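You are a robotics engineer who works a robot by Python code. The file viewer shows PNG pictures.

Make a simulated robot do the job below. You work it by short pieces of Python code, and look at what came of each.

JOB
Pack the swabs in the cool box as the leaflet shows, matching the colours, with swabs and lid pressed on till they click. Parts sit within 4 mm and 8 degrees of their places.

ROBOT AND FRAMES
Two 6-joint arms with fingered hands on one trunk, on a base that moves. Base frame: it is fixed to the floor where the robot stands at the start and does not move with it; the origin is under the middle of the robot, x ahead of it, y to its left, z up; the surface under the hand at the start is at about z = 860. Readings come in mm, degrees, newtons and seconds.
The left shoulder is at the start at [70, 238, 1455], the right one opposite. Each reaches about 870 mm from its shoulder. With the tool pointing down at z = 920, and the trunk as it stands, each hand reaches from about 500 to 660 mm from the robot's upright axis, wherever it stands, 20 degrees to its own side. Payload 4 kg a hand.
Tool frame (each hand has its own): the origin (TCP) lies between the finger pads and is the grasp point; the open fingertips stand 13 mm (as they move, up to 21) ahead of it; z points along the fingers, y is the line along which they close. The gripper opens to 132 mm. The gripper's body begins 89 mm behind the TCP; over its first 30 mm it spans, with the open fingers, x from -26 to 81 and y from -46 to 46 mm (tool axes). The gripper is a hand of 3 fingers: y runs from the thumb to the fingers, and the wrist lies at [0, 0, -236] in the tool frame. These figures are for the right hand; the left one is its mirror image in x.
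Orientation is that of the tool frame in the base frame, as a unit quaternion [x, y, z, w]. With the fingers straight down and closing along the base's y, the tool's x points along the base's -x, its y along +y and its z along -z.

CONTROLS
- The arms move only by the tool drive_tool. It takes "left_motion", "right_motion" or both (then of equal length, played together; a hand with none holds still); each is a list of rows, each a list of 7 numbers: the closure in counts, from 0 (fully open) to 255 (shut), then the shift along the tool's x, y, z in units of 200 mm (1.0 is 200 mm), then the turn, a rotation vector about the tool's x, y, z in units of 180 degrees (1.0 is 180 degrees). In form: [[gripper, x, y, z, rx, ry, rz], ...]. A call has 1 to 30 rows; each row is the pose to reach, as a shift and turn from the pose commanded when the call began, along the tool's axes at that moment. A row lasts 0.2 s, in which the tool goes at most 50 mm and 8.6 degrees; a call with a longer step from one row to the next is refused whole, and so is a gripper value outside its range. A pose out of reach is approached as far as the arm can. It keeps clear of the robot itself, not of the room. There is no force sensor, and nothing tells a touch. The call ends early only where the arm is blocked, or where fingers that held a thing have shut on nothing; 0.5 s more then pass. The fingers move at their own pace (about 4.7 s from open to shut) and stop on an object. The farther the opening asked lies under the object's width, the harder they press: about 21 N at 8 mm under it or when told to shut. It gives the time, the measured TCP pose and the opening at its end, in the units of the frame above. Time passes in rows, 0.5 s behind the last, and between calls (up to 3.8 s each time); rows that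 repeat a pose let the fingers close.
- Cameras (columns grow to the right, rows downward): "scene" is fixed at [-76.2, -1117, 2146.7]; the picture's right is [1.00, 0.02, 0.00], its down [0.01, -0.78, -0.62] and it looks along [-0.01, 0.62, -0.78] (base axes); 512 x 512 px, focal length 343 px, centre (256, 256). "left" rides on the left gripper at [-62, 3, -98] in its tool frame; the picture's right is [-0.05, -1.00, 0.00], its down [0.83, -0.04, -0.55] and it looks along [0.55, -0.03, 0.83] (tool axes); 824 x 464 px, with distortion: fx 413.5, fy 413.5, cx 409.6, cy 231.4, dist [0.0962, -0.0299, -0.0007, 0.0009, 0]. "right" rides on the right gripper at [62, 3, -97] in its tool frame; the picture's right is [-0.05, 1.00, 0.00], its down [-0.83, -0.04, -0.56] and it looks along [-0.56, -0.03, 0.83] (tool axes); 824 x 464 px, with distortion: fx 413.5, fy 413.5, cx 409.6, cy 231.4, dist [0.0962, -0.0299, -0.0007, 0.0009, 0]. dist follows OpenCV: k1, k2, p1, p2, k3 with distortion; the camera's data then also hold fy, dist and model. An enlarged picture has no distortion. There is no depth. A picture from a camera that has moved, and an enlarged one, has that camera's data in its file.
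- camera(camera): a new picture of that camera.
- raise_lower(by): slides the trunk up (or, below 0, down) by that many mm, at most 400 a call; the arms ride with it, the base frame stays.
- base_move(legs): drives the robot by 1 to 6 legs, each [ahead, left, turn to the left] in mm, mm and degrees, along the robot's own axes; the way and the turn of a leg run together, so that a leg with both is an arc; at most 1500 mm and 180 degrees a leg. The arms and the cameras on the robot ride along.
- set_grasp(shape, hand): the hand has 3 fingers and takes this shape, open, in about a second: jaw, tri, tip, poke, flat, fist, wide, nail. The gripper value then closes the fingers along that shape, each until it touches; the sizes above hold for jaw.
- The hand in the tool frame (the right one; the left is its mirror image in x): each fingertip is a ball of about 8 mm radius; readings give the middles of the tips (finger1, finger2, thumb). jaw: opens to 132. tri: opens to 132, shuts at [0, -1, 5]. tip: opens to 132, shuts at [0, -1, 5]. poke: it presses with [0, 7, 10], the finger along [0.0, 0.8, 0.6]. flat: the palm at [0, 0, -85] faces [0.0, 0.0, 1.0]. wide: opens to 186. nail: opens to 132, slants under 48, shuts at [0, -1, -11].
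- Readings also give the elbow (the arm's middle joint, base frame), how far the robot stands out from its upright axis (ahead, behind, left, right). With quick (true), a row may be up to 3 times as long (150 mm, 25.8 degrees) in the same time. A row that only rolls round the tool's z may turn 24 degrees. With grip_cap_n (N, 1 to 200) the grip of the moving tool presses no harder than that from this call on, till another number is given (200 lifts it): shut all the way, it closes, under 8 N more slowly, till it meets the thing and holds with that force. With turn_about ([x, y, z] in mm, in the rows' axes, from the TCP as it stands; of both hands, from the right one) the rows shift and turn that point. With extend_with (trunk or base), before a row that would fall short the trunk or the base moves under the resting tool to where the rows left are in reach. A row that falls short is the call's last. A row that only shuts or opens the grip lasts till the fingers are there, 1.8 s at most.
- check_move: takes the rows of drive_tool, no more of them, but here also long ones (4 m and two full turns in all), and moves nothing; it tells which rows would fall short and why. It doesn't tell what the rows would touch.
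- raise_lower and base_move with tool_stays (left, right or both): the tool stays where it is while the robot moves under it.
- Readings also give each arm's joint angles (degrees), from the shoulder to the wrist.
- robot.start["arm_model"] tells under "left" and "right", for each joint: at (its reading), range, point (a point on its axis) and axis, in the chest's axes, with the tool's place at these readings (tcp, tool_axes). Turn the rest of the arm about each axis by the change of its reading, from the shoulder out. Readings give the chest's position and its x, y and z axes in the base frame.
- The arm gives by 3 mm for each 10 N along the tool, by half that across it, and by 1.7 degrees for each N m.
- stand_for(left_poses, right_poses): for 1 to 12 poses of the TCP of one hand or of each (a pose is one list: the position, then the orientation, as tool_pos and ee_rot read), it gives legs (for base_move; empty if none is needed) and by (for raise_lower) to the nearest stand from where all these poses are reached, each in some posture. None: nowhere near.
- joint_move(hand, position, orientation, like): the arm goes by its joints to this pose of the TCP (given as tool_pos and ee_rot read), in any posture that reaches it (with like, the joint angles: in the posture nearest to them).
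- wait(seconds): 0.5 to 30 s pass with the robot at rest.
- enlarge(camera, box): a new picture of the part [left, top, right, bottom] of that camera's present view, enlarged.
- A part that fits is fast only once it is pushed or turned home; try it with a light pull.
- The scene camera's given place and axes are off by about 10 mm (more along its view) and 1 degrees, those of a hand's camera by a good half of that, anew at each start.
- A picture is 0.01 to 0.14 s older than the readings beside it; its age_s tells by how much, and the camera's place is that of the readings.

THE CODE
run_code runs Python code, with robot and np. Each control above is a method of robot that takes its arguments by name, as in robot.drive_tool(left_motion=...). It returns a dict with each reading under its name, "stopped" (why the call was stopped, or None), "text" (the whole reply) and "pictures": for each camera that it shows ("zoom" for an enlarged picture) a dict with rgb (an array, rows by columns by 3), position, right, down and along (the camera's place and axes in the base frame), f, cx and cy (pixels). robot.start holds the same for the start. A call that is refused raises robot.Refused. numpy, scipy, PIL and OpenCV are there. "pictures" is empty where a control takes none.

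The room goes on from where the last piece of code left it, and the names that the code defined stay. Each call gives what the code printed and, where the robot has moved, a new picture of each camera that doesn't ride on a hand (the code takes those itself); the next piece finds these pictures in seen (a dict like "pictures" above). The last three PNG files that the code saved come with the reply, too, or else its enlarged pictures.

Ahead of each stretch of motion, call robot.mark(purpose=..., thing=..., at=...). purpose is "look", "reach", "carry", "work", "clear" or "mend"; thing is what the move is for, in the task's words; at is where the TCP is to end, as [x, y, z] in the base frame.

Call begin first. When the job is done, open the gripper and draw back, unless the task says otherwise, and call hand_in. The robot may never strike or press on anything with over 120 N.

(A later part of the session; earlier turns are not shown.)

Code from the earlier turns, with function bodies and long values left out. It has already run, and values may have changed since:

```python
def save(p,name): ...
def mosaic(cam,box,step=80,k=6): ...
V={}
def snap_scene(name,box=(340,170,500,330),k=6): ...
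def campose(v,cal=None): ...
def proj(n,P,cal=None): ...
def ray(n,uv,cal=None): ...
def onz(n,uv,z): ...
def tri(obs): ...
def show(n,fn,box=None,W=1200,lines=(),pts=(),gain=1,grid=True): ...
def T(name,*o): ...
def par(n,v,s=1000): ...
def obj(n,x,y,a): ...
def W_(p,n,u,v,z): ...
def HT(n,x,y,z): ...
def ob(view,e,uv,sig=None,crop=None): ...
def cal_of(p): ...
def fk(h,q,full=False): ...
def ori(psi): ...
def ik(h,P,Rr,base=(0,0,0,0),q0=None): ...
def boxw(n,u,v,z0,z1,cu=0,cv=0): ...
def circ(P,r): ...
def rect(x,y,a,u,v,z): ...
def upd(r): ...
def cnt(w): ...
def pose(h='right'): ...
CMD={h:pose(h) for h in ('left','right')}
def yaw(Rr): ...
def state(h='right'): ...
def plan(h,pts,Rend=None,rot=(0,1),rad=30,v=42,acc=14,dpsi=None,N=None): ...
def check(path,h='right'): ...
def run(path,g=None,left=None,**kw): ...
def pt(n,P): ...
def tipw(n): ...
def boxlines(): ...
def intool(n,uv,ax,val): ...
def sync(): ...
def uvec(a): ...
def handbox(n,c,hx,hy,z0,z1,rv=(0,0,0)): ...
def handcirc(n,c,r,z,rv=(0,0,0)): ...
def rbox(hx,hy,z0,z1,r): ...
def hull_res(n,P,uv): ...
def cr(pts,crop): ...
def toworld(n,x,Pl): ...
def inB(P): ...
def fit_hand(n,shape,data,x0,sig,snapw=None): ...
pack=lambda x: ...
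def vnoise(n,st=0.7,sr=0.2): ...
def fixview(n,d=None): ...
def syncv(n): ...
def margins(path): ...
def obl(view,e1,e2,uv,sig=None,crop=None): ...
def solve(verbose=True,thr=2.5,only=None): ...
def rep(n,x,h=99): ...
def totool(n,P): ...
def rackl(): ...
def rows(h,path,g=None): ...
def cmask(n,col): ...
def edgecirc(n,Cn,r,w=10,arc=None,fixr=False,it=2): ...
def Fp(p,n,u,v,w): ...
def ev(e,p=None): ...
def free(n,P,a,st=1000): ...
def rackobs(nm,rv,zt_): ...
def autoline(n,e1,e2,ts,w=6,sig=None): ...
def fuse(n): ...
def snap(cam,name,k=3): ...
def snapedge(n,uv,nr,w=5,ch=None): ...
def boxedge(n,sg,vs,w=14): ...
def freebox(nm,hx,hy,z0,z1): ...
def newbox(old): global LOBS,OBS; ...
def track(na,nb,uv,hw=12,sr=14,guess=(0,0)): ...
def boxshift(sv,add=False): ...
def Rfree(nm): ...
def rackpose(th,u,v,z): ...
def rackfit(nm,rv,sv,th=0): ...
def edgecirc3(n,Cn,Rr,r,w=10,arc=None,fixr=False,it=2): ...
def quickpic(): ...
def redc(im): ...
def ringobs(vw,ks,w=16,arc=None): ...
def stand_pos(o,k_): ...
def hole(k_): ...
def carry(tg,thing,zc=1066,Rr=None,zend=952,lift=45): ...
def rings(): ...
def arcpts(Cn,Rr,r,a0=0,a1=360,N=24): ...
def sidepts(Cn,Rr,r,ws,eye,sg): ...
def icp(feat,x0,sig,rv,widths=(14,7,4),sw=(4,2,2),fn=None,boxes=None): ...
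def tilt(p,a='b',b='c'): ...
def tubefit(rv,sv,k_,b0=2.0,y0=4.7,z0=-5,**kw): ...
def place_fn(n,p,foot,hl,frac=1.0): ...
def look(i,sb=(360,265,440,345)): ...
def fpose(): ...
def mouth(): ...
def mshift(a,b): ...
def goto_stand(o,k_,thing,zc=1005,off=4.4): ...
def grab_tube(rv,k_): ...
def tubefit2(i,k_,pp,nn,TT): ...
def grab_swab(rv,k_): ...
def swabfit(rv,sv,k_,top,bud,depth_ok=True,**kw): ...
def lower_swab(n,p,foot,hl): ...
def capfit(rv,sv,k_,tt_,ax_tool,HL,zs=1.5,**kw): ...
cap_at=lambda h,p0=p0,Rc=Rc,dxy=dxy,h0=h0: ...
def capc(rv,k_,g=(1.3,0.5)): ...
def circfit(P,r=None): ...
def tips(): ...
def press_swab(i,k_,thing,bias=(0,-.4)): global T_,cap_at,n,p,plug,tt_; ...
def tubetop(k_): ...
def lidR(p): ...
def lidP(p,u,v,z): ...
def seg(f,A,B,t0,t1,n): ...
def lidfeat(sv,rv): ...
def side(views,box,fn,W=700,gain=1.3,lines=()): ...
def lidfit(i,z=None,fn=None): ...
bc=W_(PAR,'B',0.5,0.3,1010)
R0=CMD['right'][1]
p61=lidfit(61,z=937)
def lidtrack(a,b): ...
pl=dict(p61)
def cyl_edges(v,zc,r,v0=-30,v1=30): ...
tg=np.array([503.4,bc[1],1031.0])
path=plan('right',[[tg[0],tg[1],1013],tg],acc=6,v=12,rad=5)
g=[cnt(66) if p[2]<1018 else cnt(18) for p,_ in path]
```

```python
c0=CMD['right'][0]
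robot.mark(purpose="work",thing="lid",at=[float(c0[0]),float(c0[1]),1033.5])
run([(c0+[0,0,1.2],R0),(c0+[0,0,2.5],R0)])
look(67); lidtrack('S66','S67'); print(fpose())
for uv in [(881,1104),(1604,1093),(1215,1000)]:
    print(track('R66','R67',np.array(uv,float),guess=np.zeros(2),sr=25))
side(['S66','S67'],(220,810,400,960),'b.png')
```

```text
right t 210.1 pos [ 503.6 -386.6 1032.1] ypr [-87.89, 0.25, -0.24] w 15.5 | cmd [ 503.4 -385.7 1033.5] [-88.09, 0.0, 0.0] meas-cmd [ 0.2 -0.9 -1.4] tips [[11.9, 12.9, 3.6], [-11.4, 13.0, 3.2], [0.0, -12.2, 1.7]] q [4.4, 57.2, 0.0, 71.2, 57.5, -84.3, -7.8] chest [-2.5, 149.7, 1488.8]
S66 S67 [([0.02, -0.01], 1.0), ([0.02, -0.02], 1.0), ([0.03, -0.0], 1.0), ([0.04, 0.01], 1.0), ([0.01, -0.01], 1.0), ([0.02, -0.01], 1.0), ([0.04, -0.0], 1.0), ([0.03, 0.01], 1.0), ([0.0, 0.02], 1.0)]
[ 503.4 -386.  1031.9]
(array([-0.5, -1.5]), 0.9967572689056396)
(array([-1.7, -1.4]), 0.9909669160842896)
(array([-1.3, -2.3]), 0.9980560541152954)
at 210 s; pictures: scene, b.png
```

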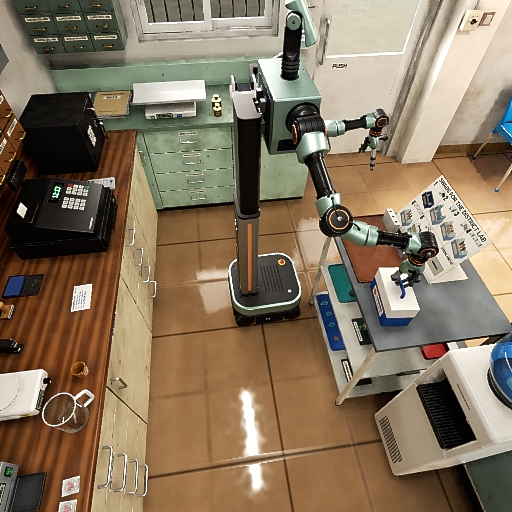

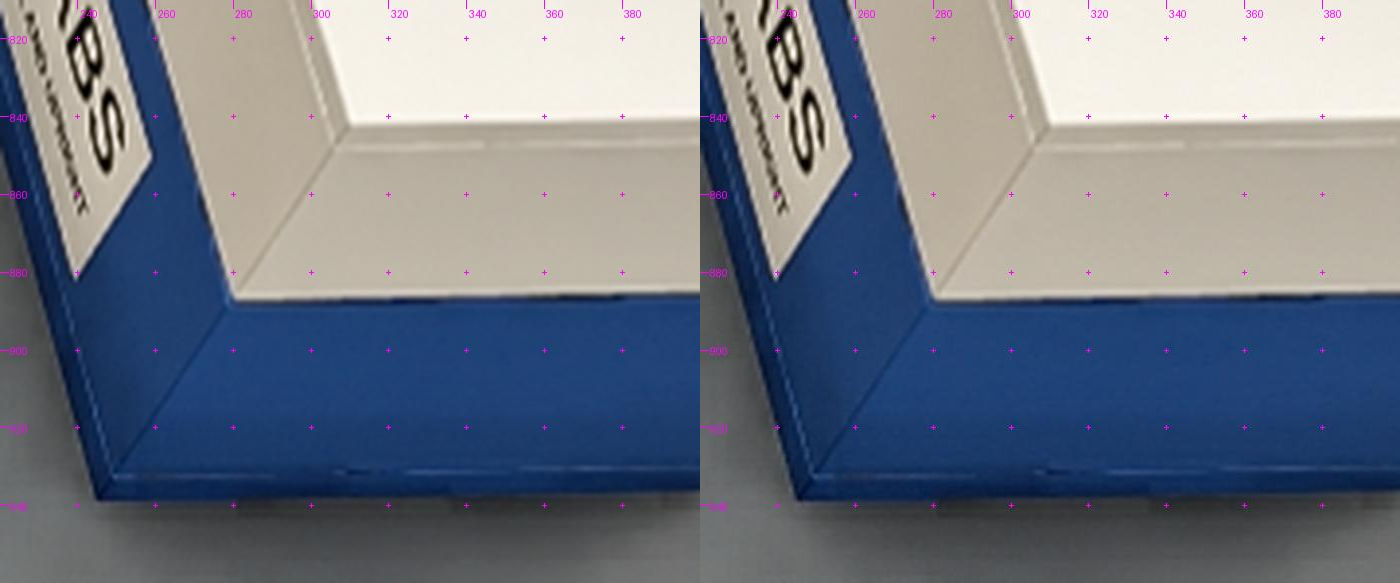

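```python
c1=CMD['right'][0]
robot.mark(purpose="work",thing="lid",at=[float(c1[0]),float(c1[1]),1035.7])
run([(c1+[0,0,1.1],R0),(c1+[0,0,2.2],R0)])
look(68); lidtrack('S66','S68'); print(fpose())
for uv in [(881,1104),(1604,1093),(1215,1000)]:
    print(track('R66','R68',np.array(uv,float),guess=np.zeros(2),sr=25))
side(['S66','S68'],(220,810,400,960),'b.png')
```

```text
right t 210.9 pos [ 505.1 -385.4 1040.1] ypr [-87.73, -0.08, -0.08] w 12.6 | cmd [ 503.4 -385.7 1035.7] [-88.09, 0.0, 0.0] meas-cmd [1.7 0.3 4.4] tips [[12.3, 9.9, 2.9], [-11.5, 10.2, 2.8], [-0.2, -4.5, -1.3]] q [4.1, 58.1, 0.0, 71.9, 58.2, -84.4, -7.4] chest [-2.9, 150.6, 1489.2]
S66 S68 [([2.74, 1.18], 0.99), ([2.76, 1.36], 0.99), ([2.88, 1.35], 0.98), ([2.93, 1.08], 0.99), ([2.54, 0.99], 1.0), ([2.32, 0.89], 0.99), ([2.62, 1.15], 0.98), ([2.67, 1.29], 0.98), ([2.39, 0.98], 0.98)]
[ 505.  -385.4 1039.1]
(array([  8.2, -25. ]), 0.9028875231742859)
(array([-10.5, -25. ]), 0.8504247665405273)
(array([  1.8, -25. ]), 0.35110244154930115)
at 211 s; pictures: scene, b.png
```

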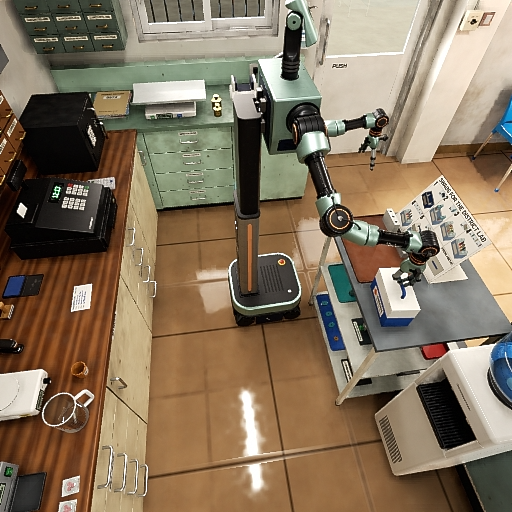

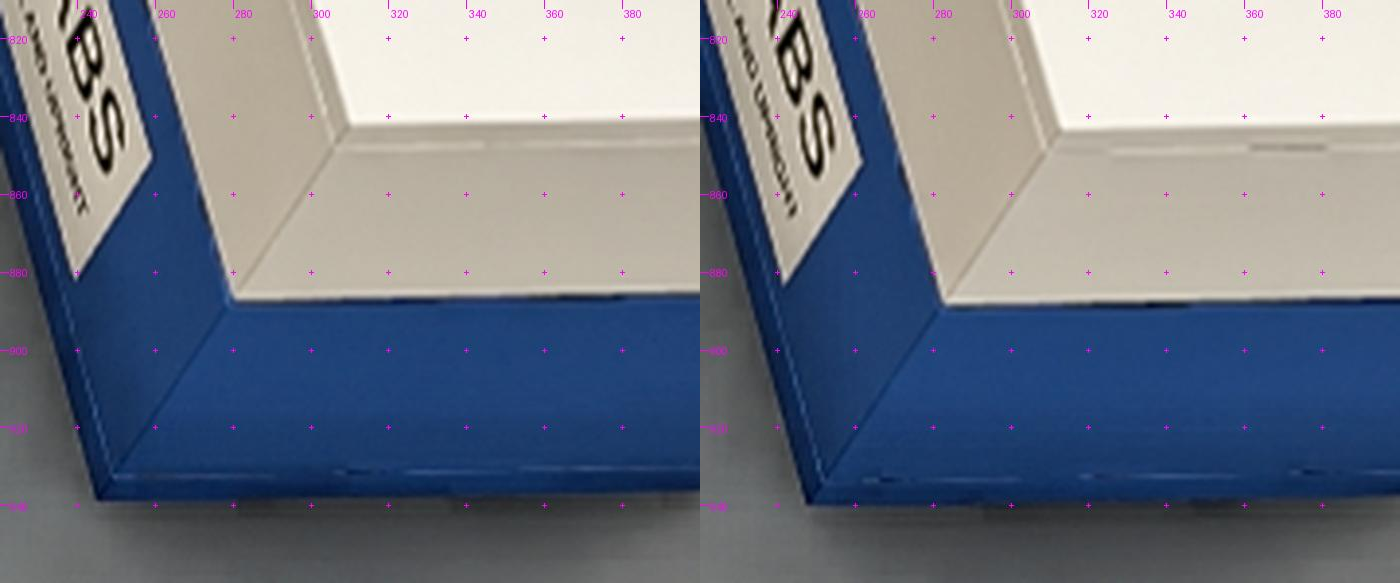

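```python
c1=CMD['right'][0]
tg=np.array([504.2,-386.3,1025.8])
robot.mark(purpose="mend",thing="lid",at=[float(v) for v in tg])
path=[(c1+[.3,-.2,0],R0),(c1+[.6,-.4,-.3],R0),(np.array([tg[0],tg[1],1033.5]),R0),(np.array([tg[0],tg[1],1029]),R0),(tg,R0)]
run(path,cnt(24))
look(69); lidtrack('S68','S69'); print(fpose())
show('R69','a.png',W=1100)
```

```text
right t 212.9 pos [ 504.9 -387.1 1025.1] ypr [-87.89, 0.17, -0.16] w 22.9 | cmd [ 504.2 -386.3 1025.8] [-88.09, 0.0, 0.0] meas-cmd [ 0.7 -0.8 -0.7] tips [[12.4, 19.5, 4.7], [-12.1, 19.9, 6.0], [-0.3, -20.9, 3.8]] q [5.1, 56.1, 0.0, 69.8, 56.4, -83.9, -8.8] chest [-2.6, 150.5, 1490.1]
S68 S69 [([-0.02, 0.01], 1.0), ([0.01, -0.02], 1.0), ([-0.0, -0.04], 1.0), ([-0.02, -0.02], 1.0), ([0.01, -0.0], 1.0), ([-0.01, -0.03], 1.0), ([-0.01, 0.0], 1.0), ([0.01, -0.01], 1.0), ([-0.01, 0.0], 1.0)]
[ 504.6 -386.5 1024.9]
at 213 s; pictures: scene, a.png
```

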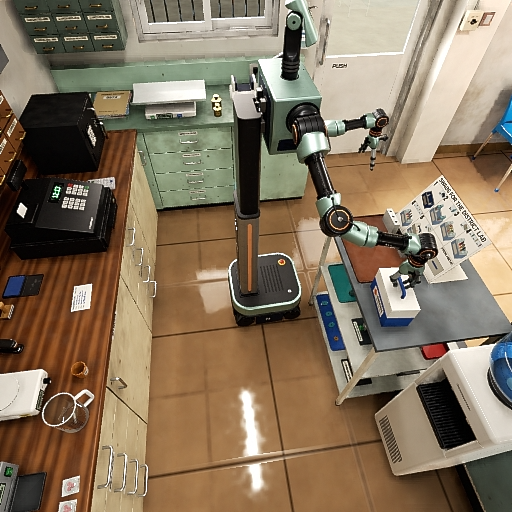

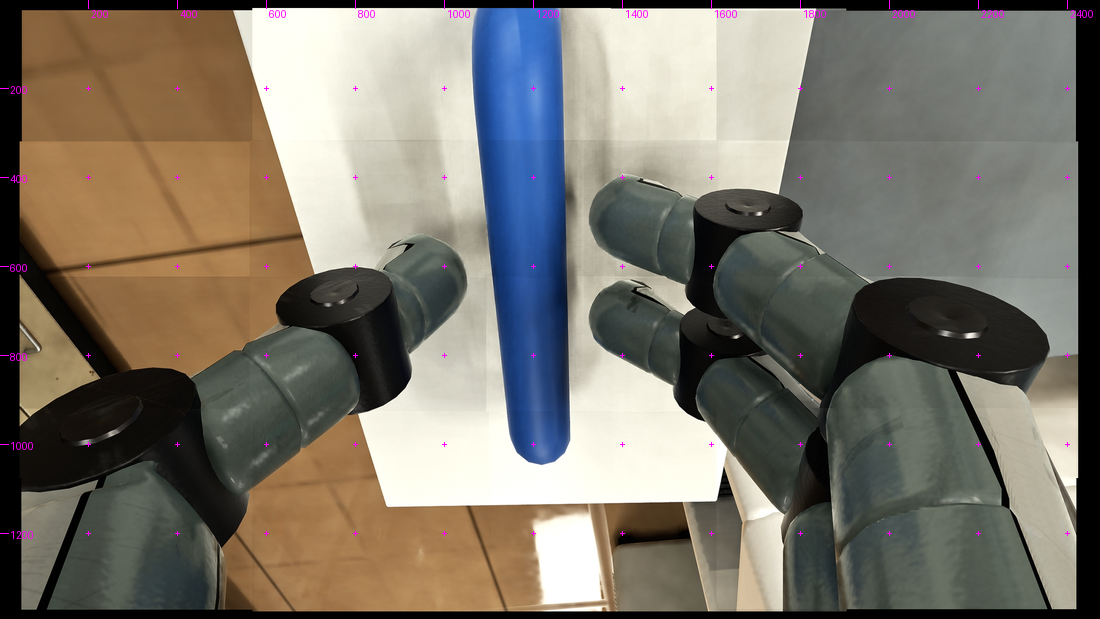

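```python
c1=CMD['right'][0]
robot.mark(purpose="work",thing="lid",at=[float(c1[0]),float(c1[1]),float(c1[2]+4.2)])
run([(c1,R0),(c1+[0,0,1.0],R0),(c1+[0,0,2.6],R0),(c1+[0,0,4.2],R0)],cnt(7))
look(70); lidtrack('S69','S70'); print(fpose())
side(['S69','S70'],(220,810,400,960),'b.png')
show('R70','a.png',W=1100)
```

```text
right t 214.4 pos [ 504.6 -387.2 1025.6] ypr [-88.06, 0.25, -0.24] w 9.3 | cmd [ 504.2 -386.3 1030. ] [-88.09, 0.0, 0.0] meas-cmd [ 0.4 -0.9 -4.4] tips [[12.1, 12.7, 4.8], [-11.6, 13.2, 6.3], [0.2, -11.2, 3.2]] q [4.6, 56.6, 0.0, 70.4, 56.9, -83.8, -8.4] chest [0.1, 149.3, 1489.3]
S69 S70 [([-0.01, -0.01], 1.0), ([-0.02, 0.01], 1.0), ([0.0, 0.0], 1.0), ([-0.01, 0.01], 1.0), ([0.0, 0.01], 1.0), ([0.0, 0.0], 1.0), ([0.04, 0.0], 0.99), ([0.01, -0.01], 1.0), ([-0.02, -0.0], 1.0)]
[ 504.2 -386.6 1025.3]
at 214 s; pictures: scene, b.png, a.png
```

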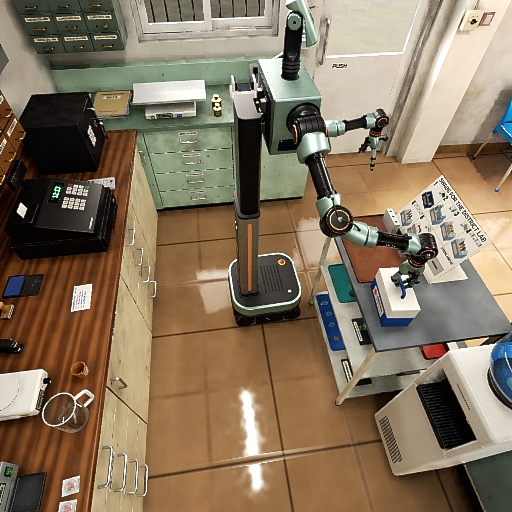

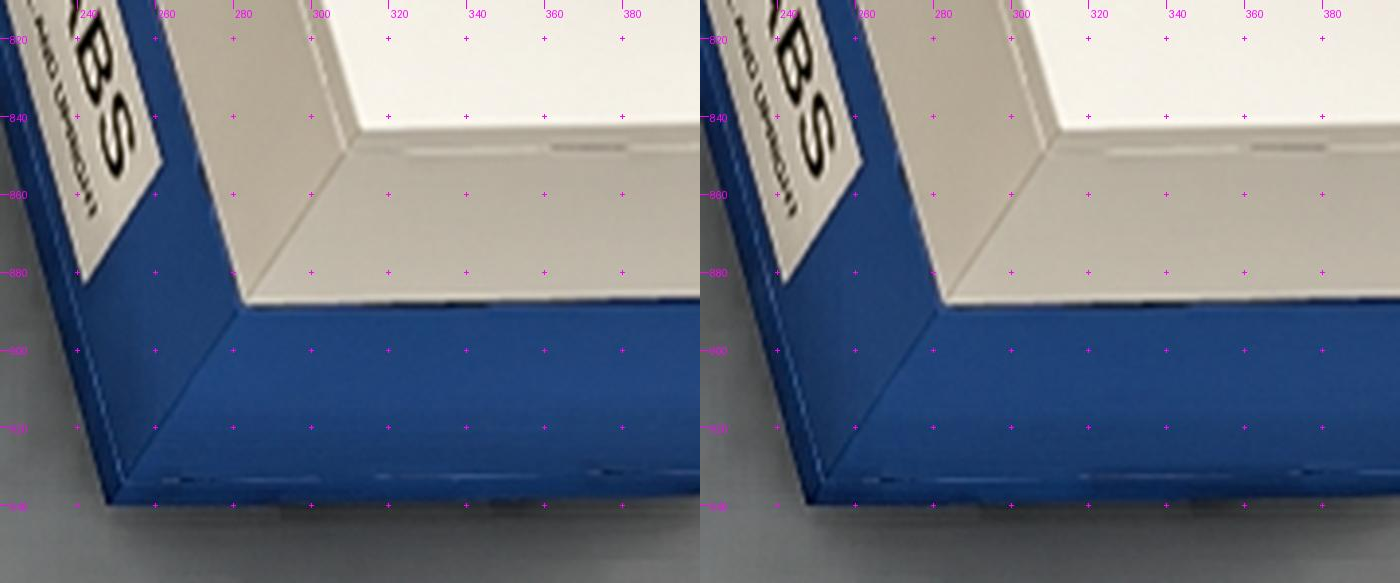

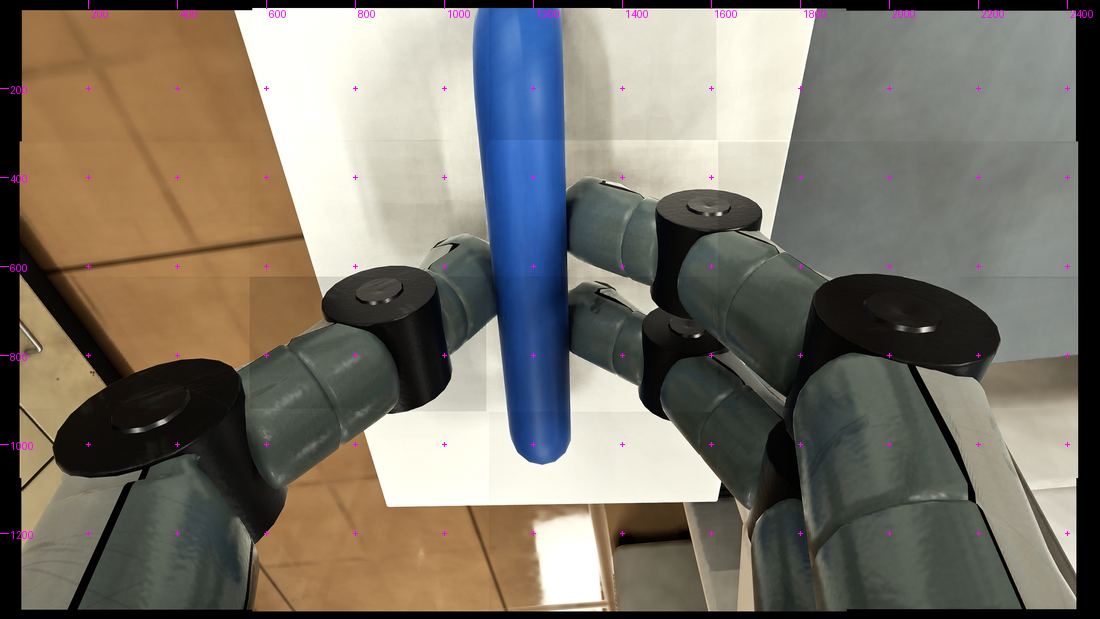

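```python
c2=CMD['right'][0]
end=np.array([500,-372,1125.])
robot.mark(purpose="clear",thing="lid",at=[float(v) for v in end])
pre=[(c2+[0,0,-2.5],R0),(c2+[0,0,-4.2],R0),(c2+[0,0,-4.2],R0)]
sv=CMD['right']; CMD['right']=pre[-1]
up=plan('right',[[c2[0],c2[1],1075],end],rad=25,acc=7,v=25); CMD['right']=sv
path=pre+up
r=check(path)
if 'every row' in r['text']:
    run(path,[cnt(7),cnt(20),cnt(36)]+[cnt(70)]*len(up))
    look(71); lidtrack('S69','S71'); boxshift('S71')
    show('S71','b.png',W=960,grid=False); show('R71','a.png',W=1100,grid=False)
```

```text
11 rows: every row is in reach
right fingertips at the last pose, as now bent (base frame): [[513.0, -360.0, 1120.0], [514.0, -384.0, 1119.0], [489.0, -373.0, 1121.0]]
right t 217.5 pos [ 500.7 -372.4 1124.1] ypr [-87.89, 0.17, -0.16] w 69.6 | cmd [ 500. -372. 1125.] [-88.09, 0.0, 0.0] meas-cmd [ 0.7 -0.4 -0.9] tips [[11.7, 42.9, 4.6], [-11.4, 42.9, 5.5], [0.5, -44.0, 4.4]] q [-2.5, 73.0, 0.0, 84.4, 73.4, -85.9, 2.6] chest [-3.0, 150.4, 1488.2]
S69 S71 [([-0.33, 0.26], 1.0), ([-0.31, 0.19], 0.99), ([-0.2, 0.46], 1.0), ([-0.41, 0.56], 0.99), ([-0.16, 0.42], 1.0), ([-0.15, 0.36], 0.99), ([-0.16, 0.45], 0.99), ([-0.28, 0.34], 0.98), ([-0.19, 0.28], 0.99)]
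S71 box [504.25, -386.9, 1.55] change [1.51, -0.93, 0.03] 4 rms 0.05
at 218 s; pictures: scene, b.png, a.png
```

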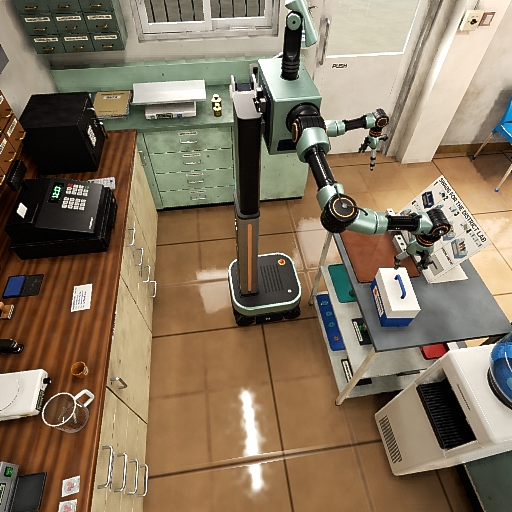

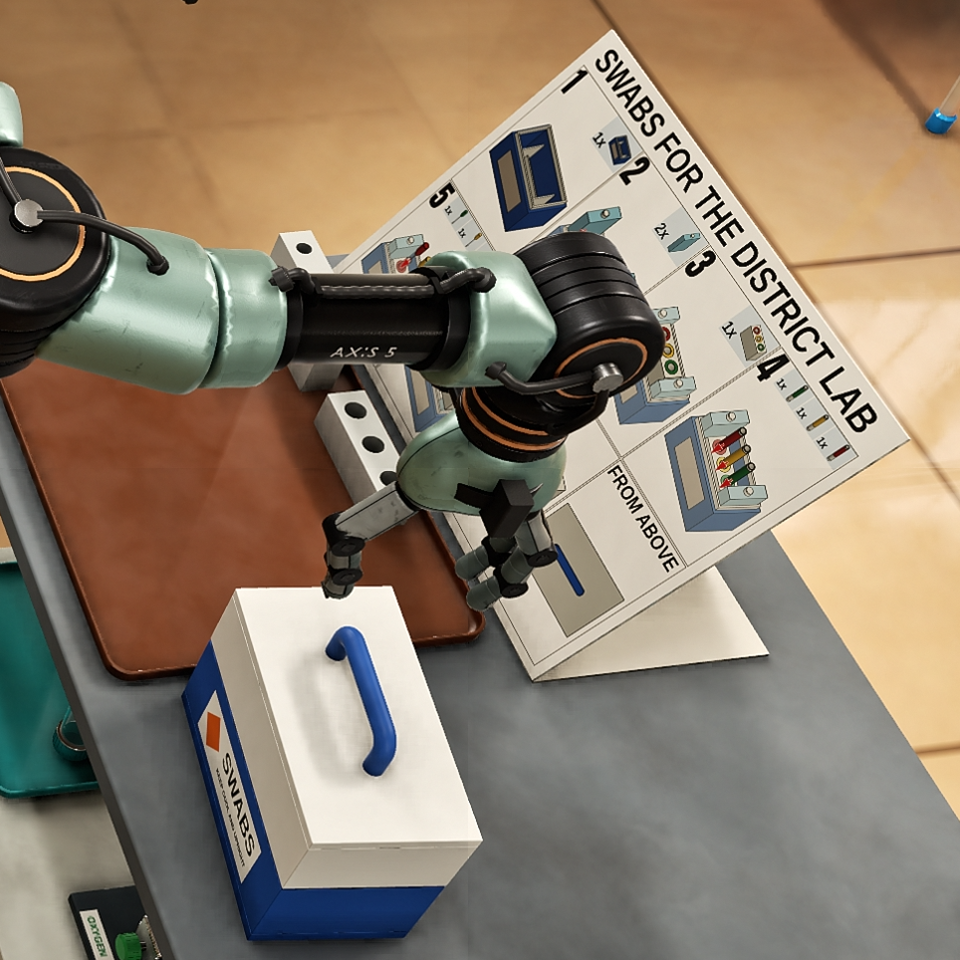

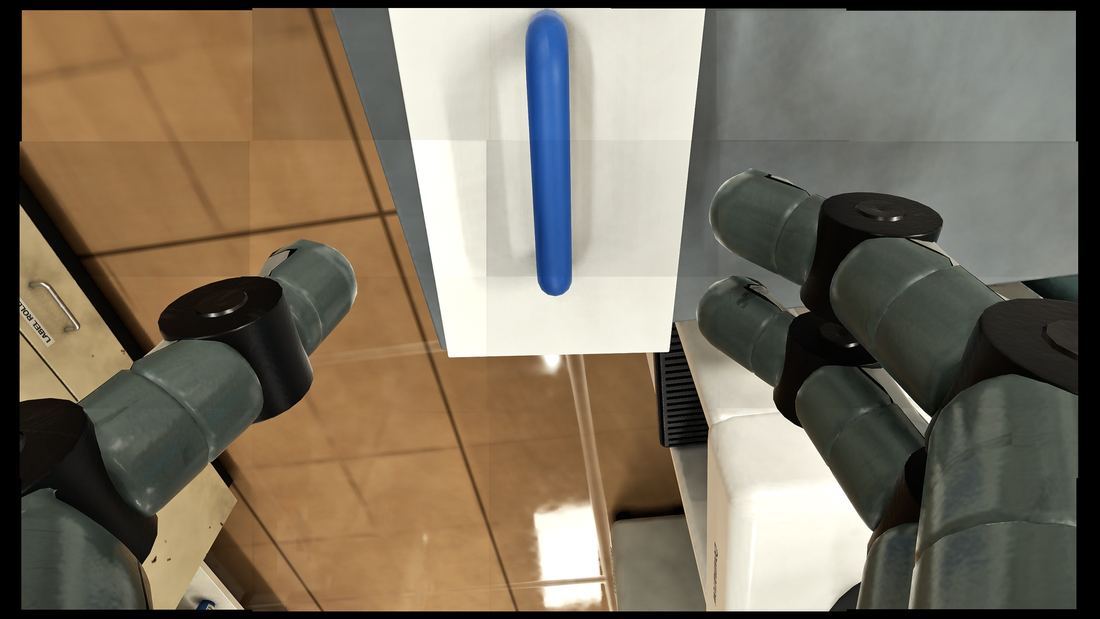

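Request:
hand_in()

```text
Handed in.
```

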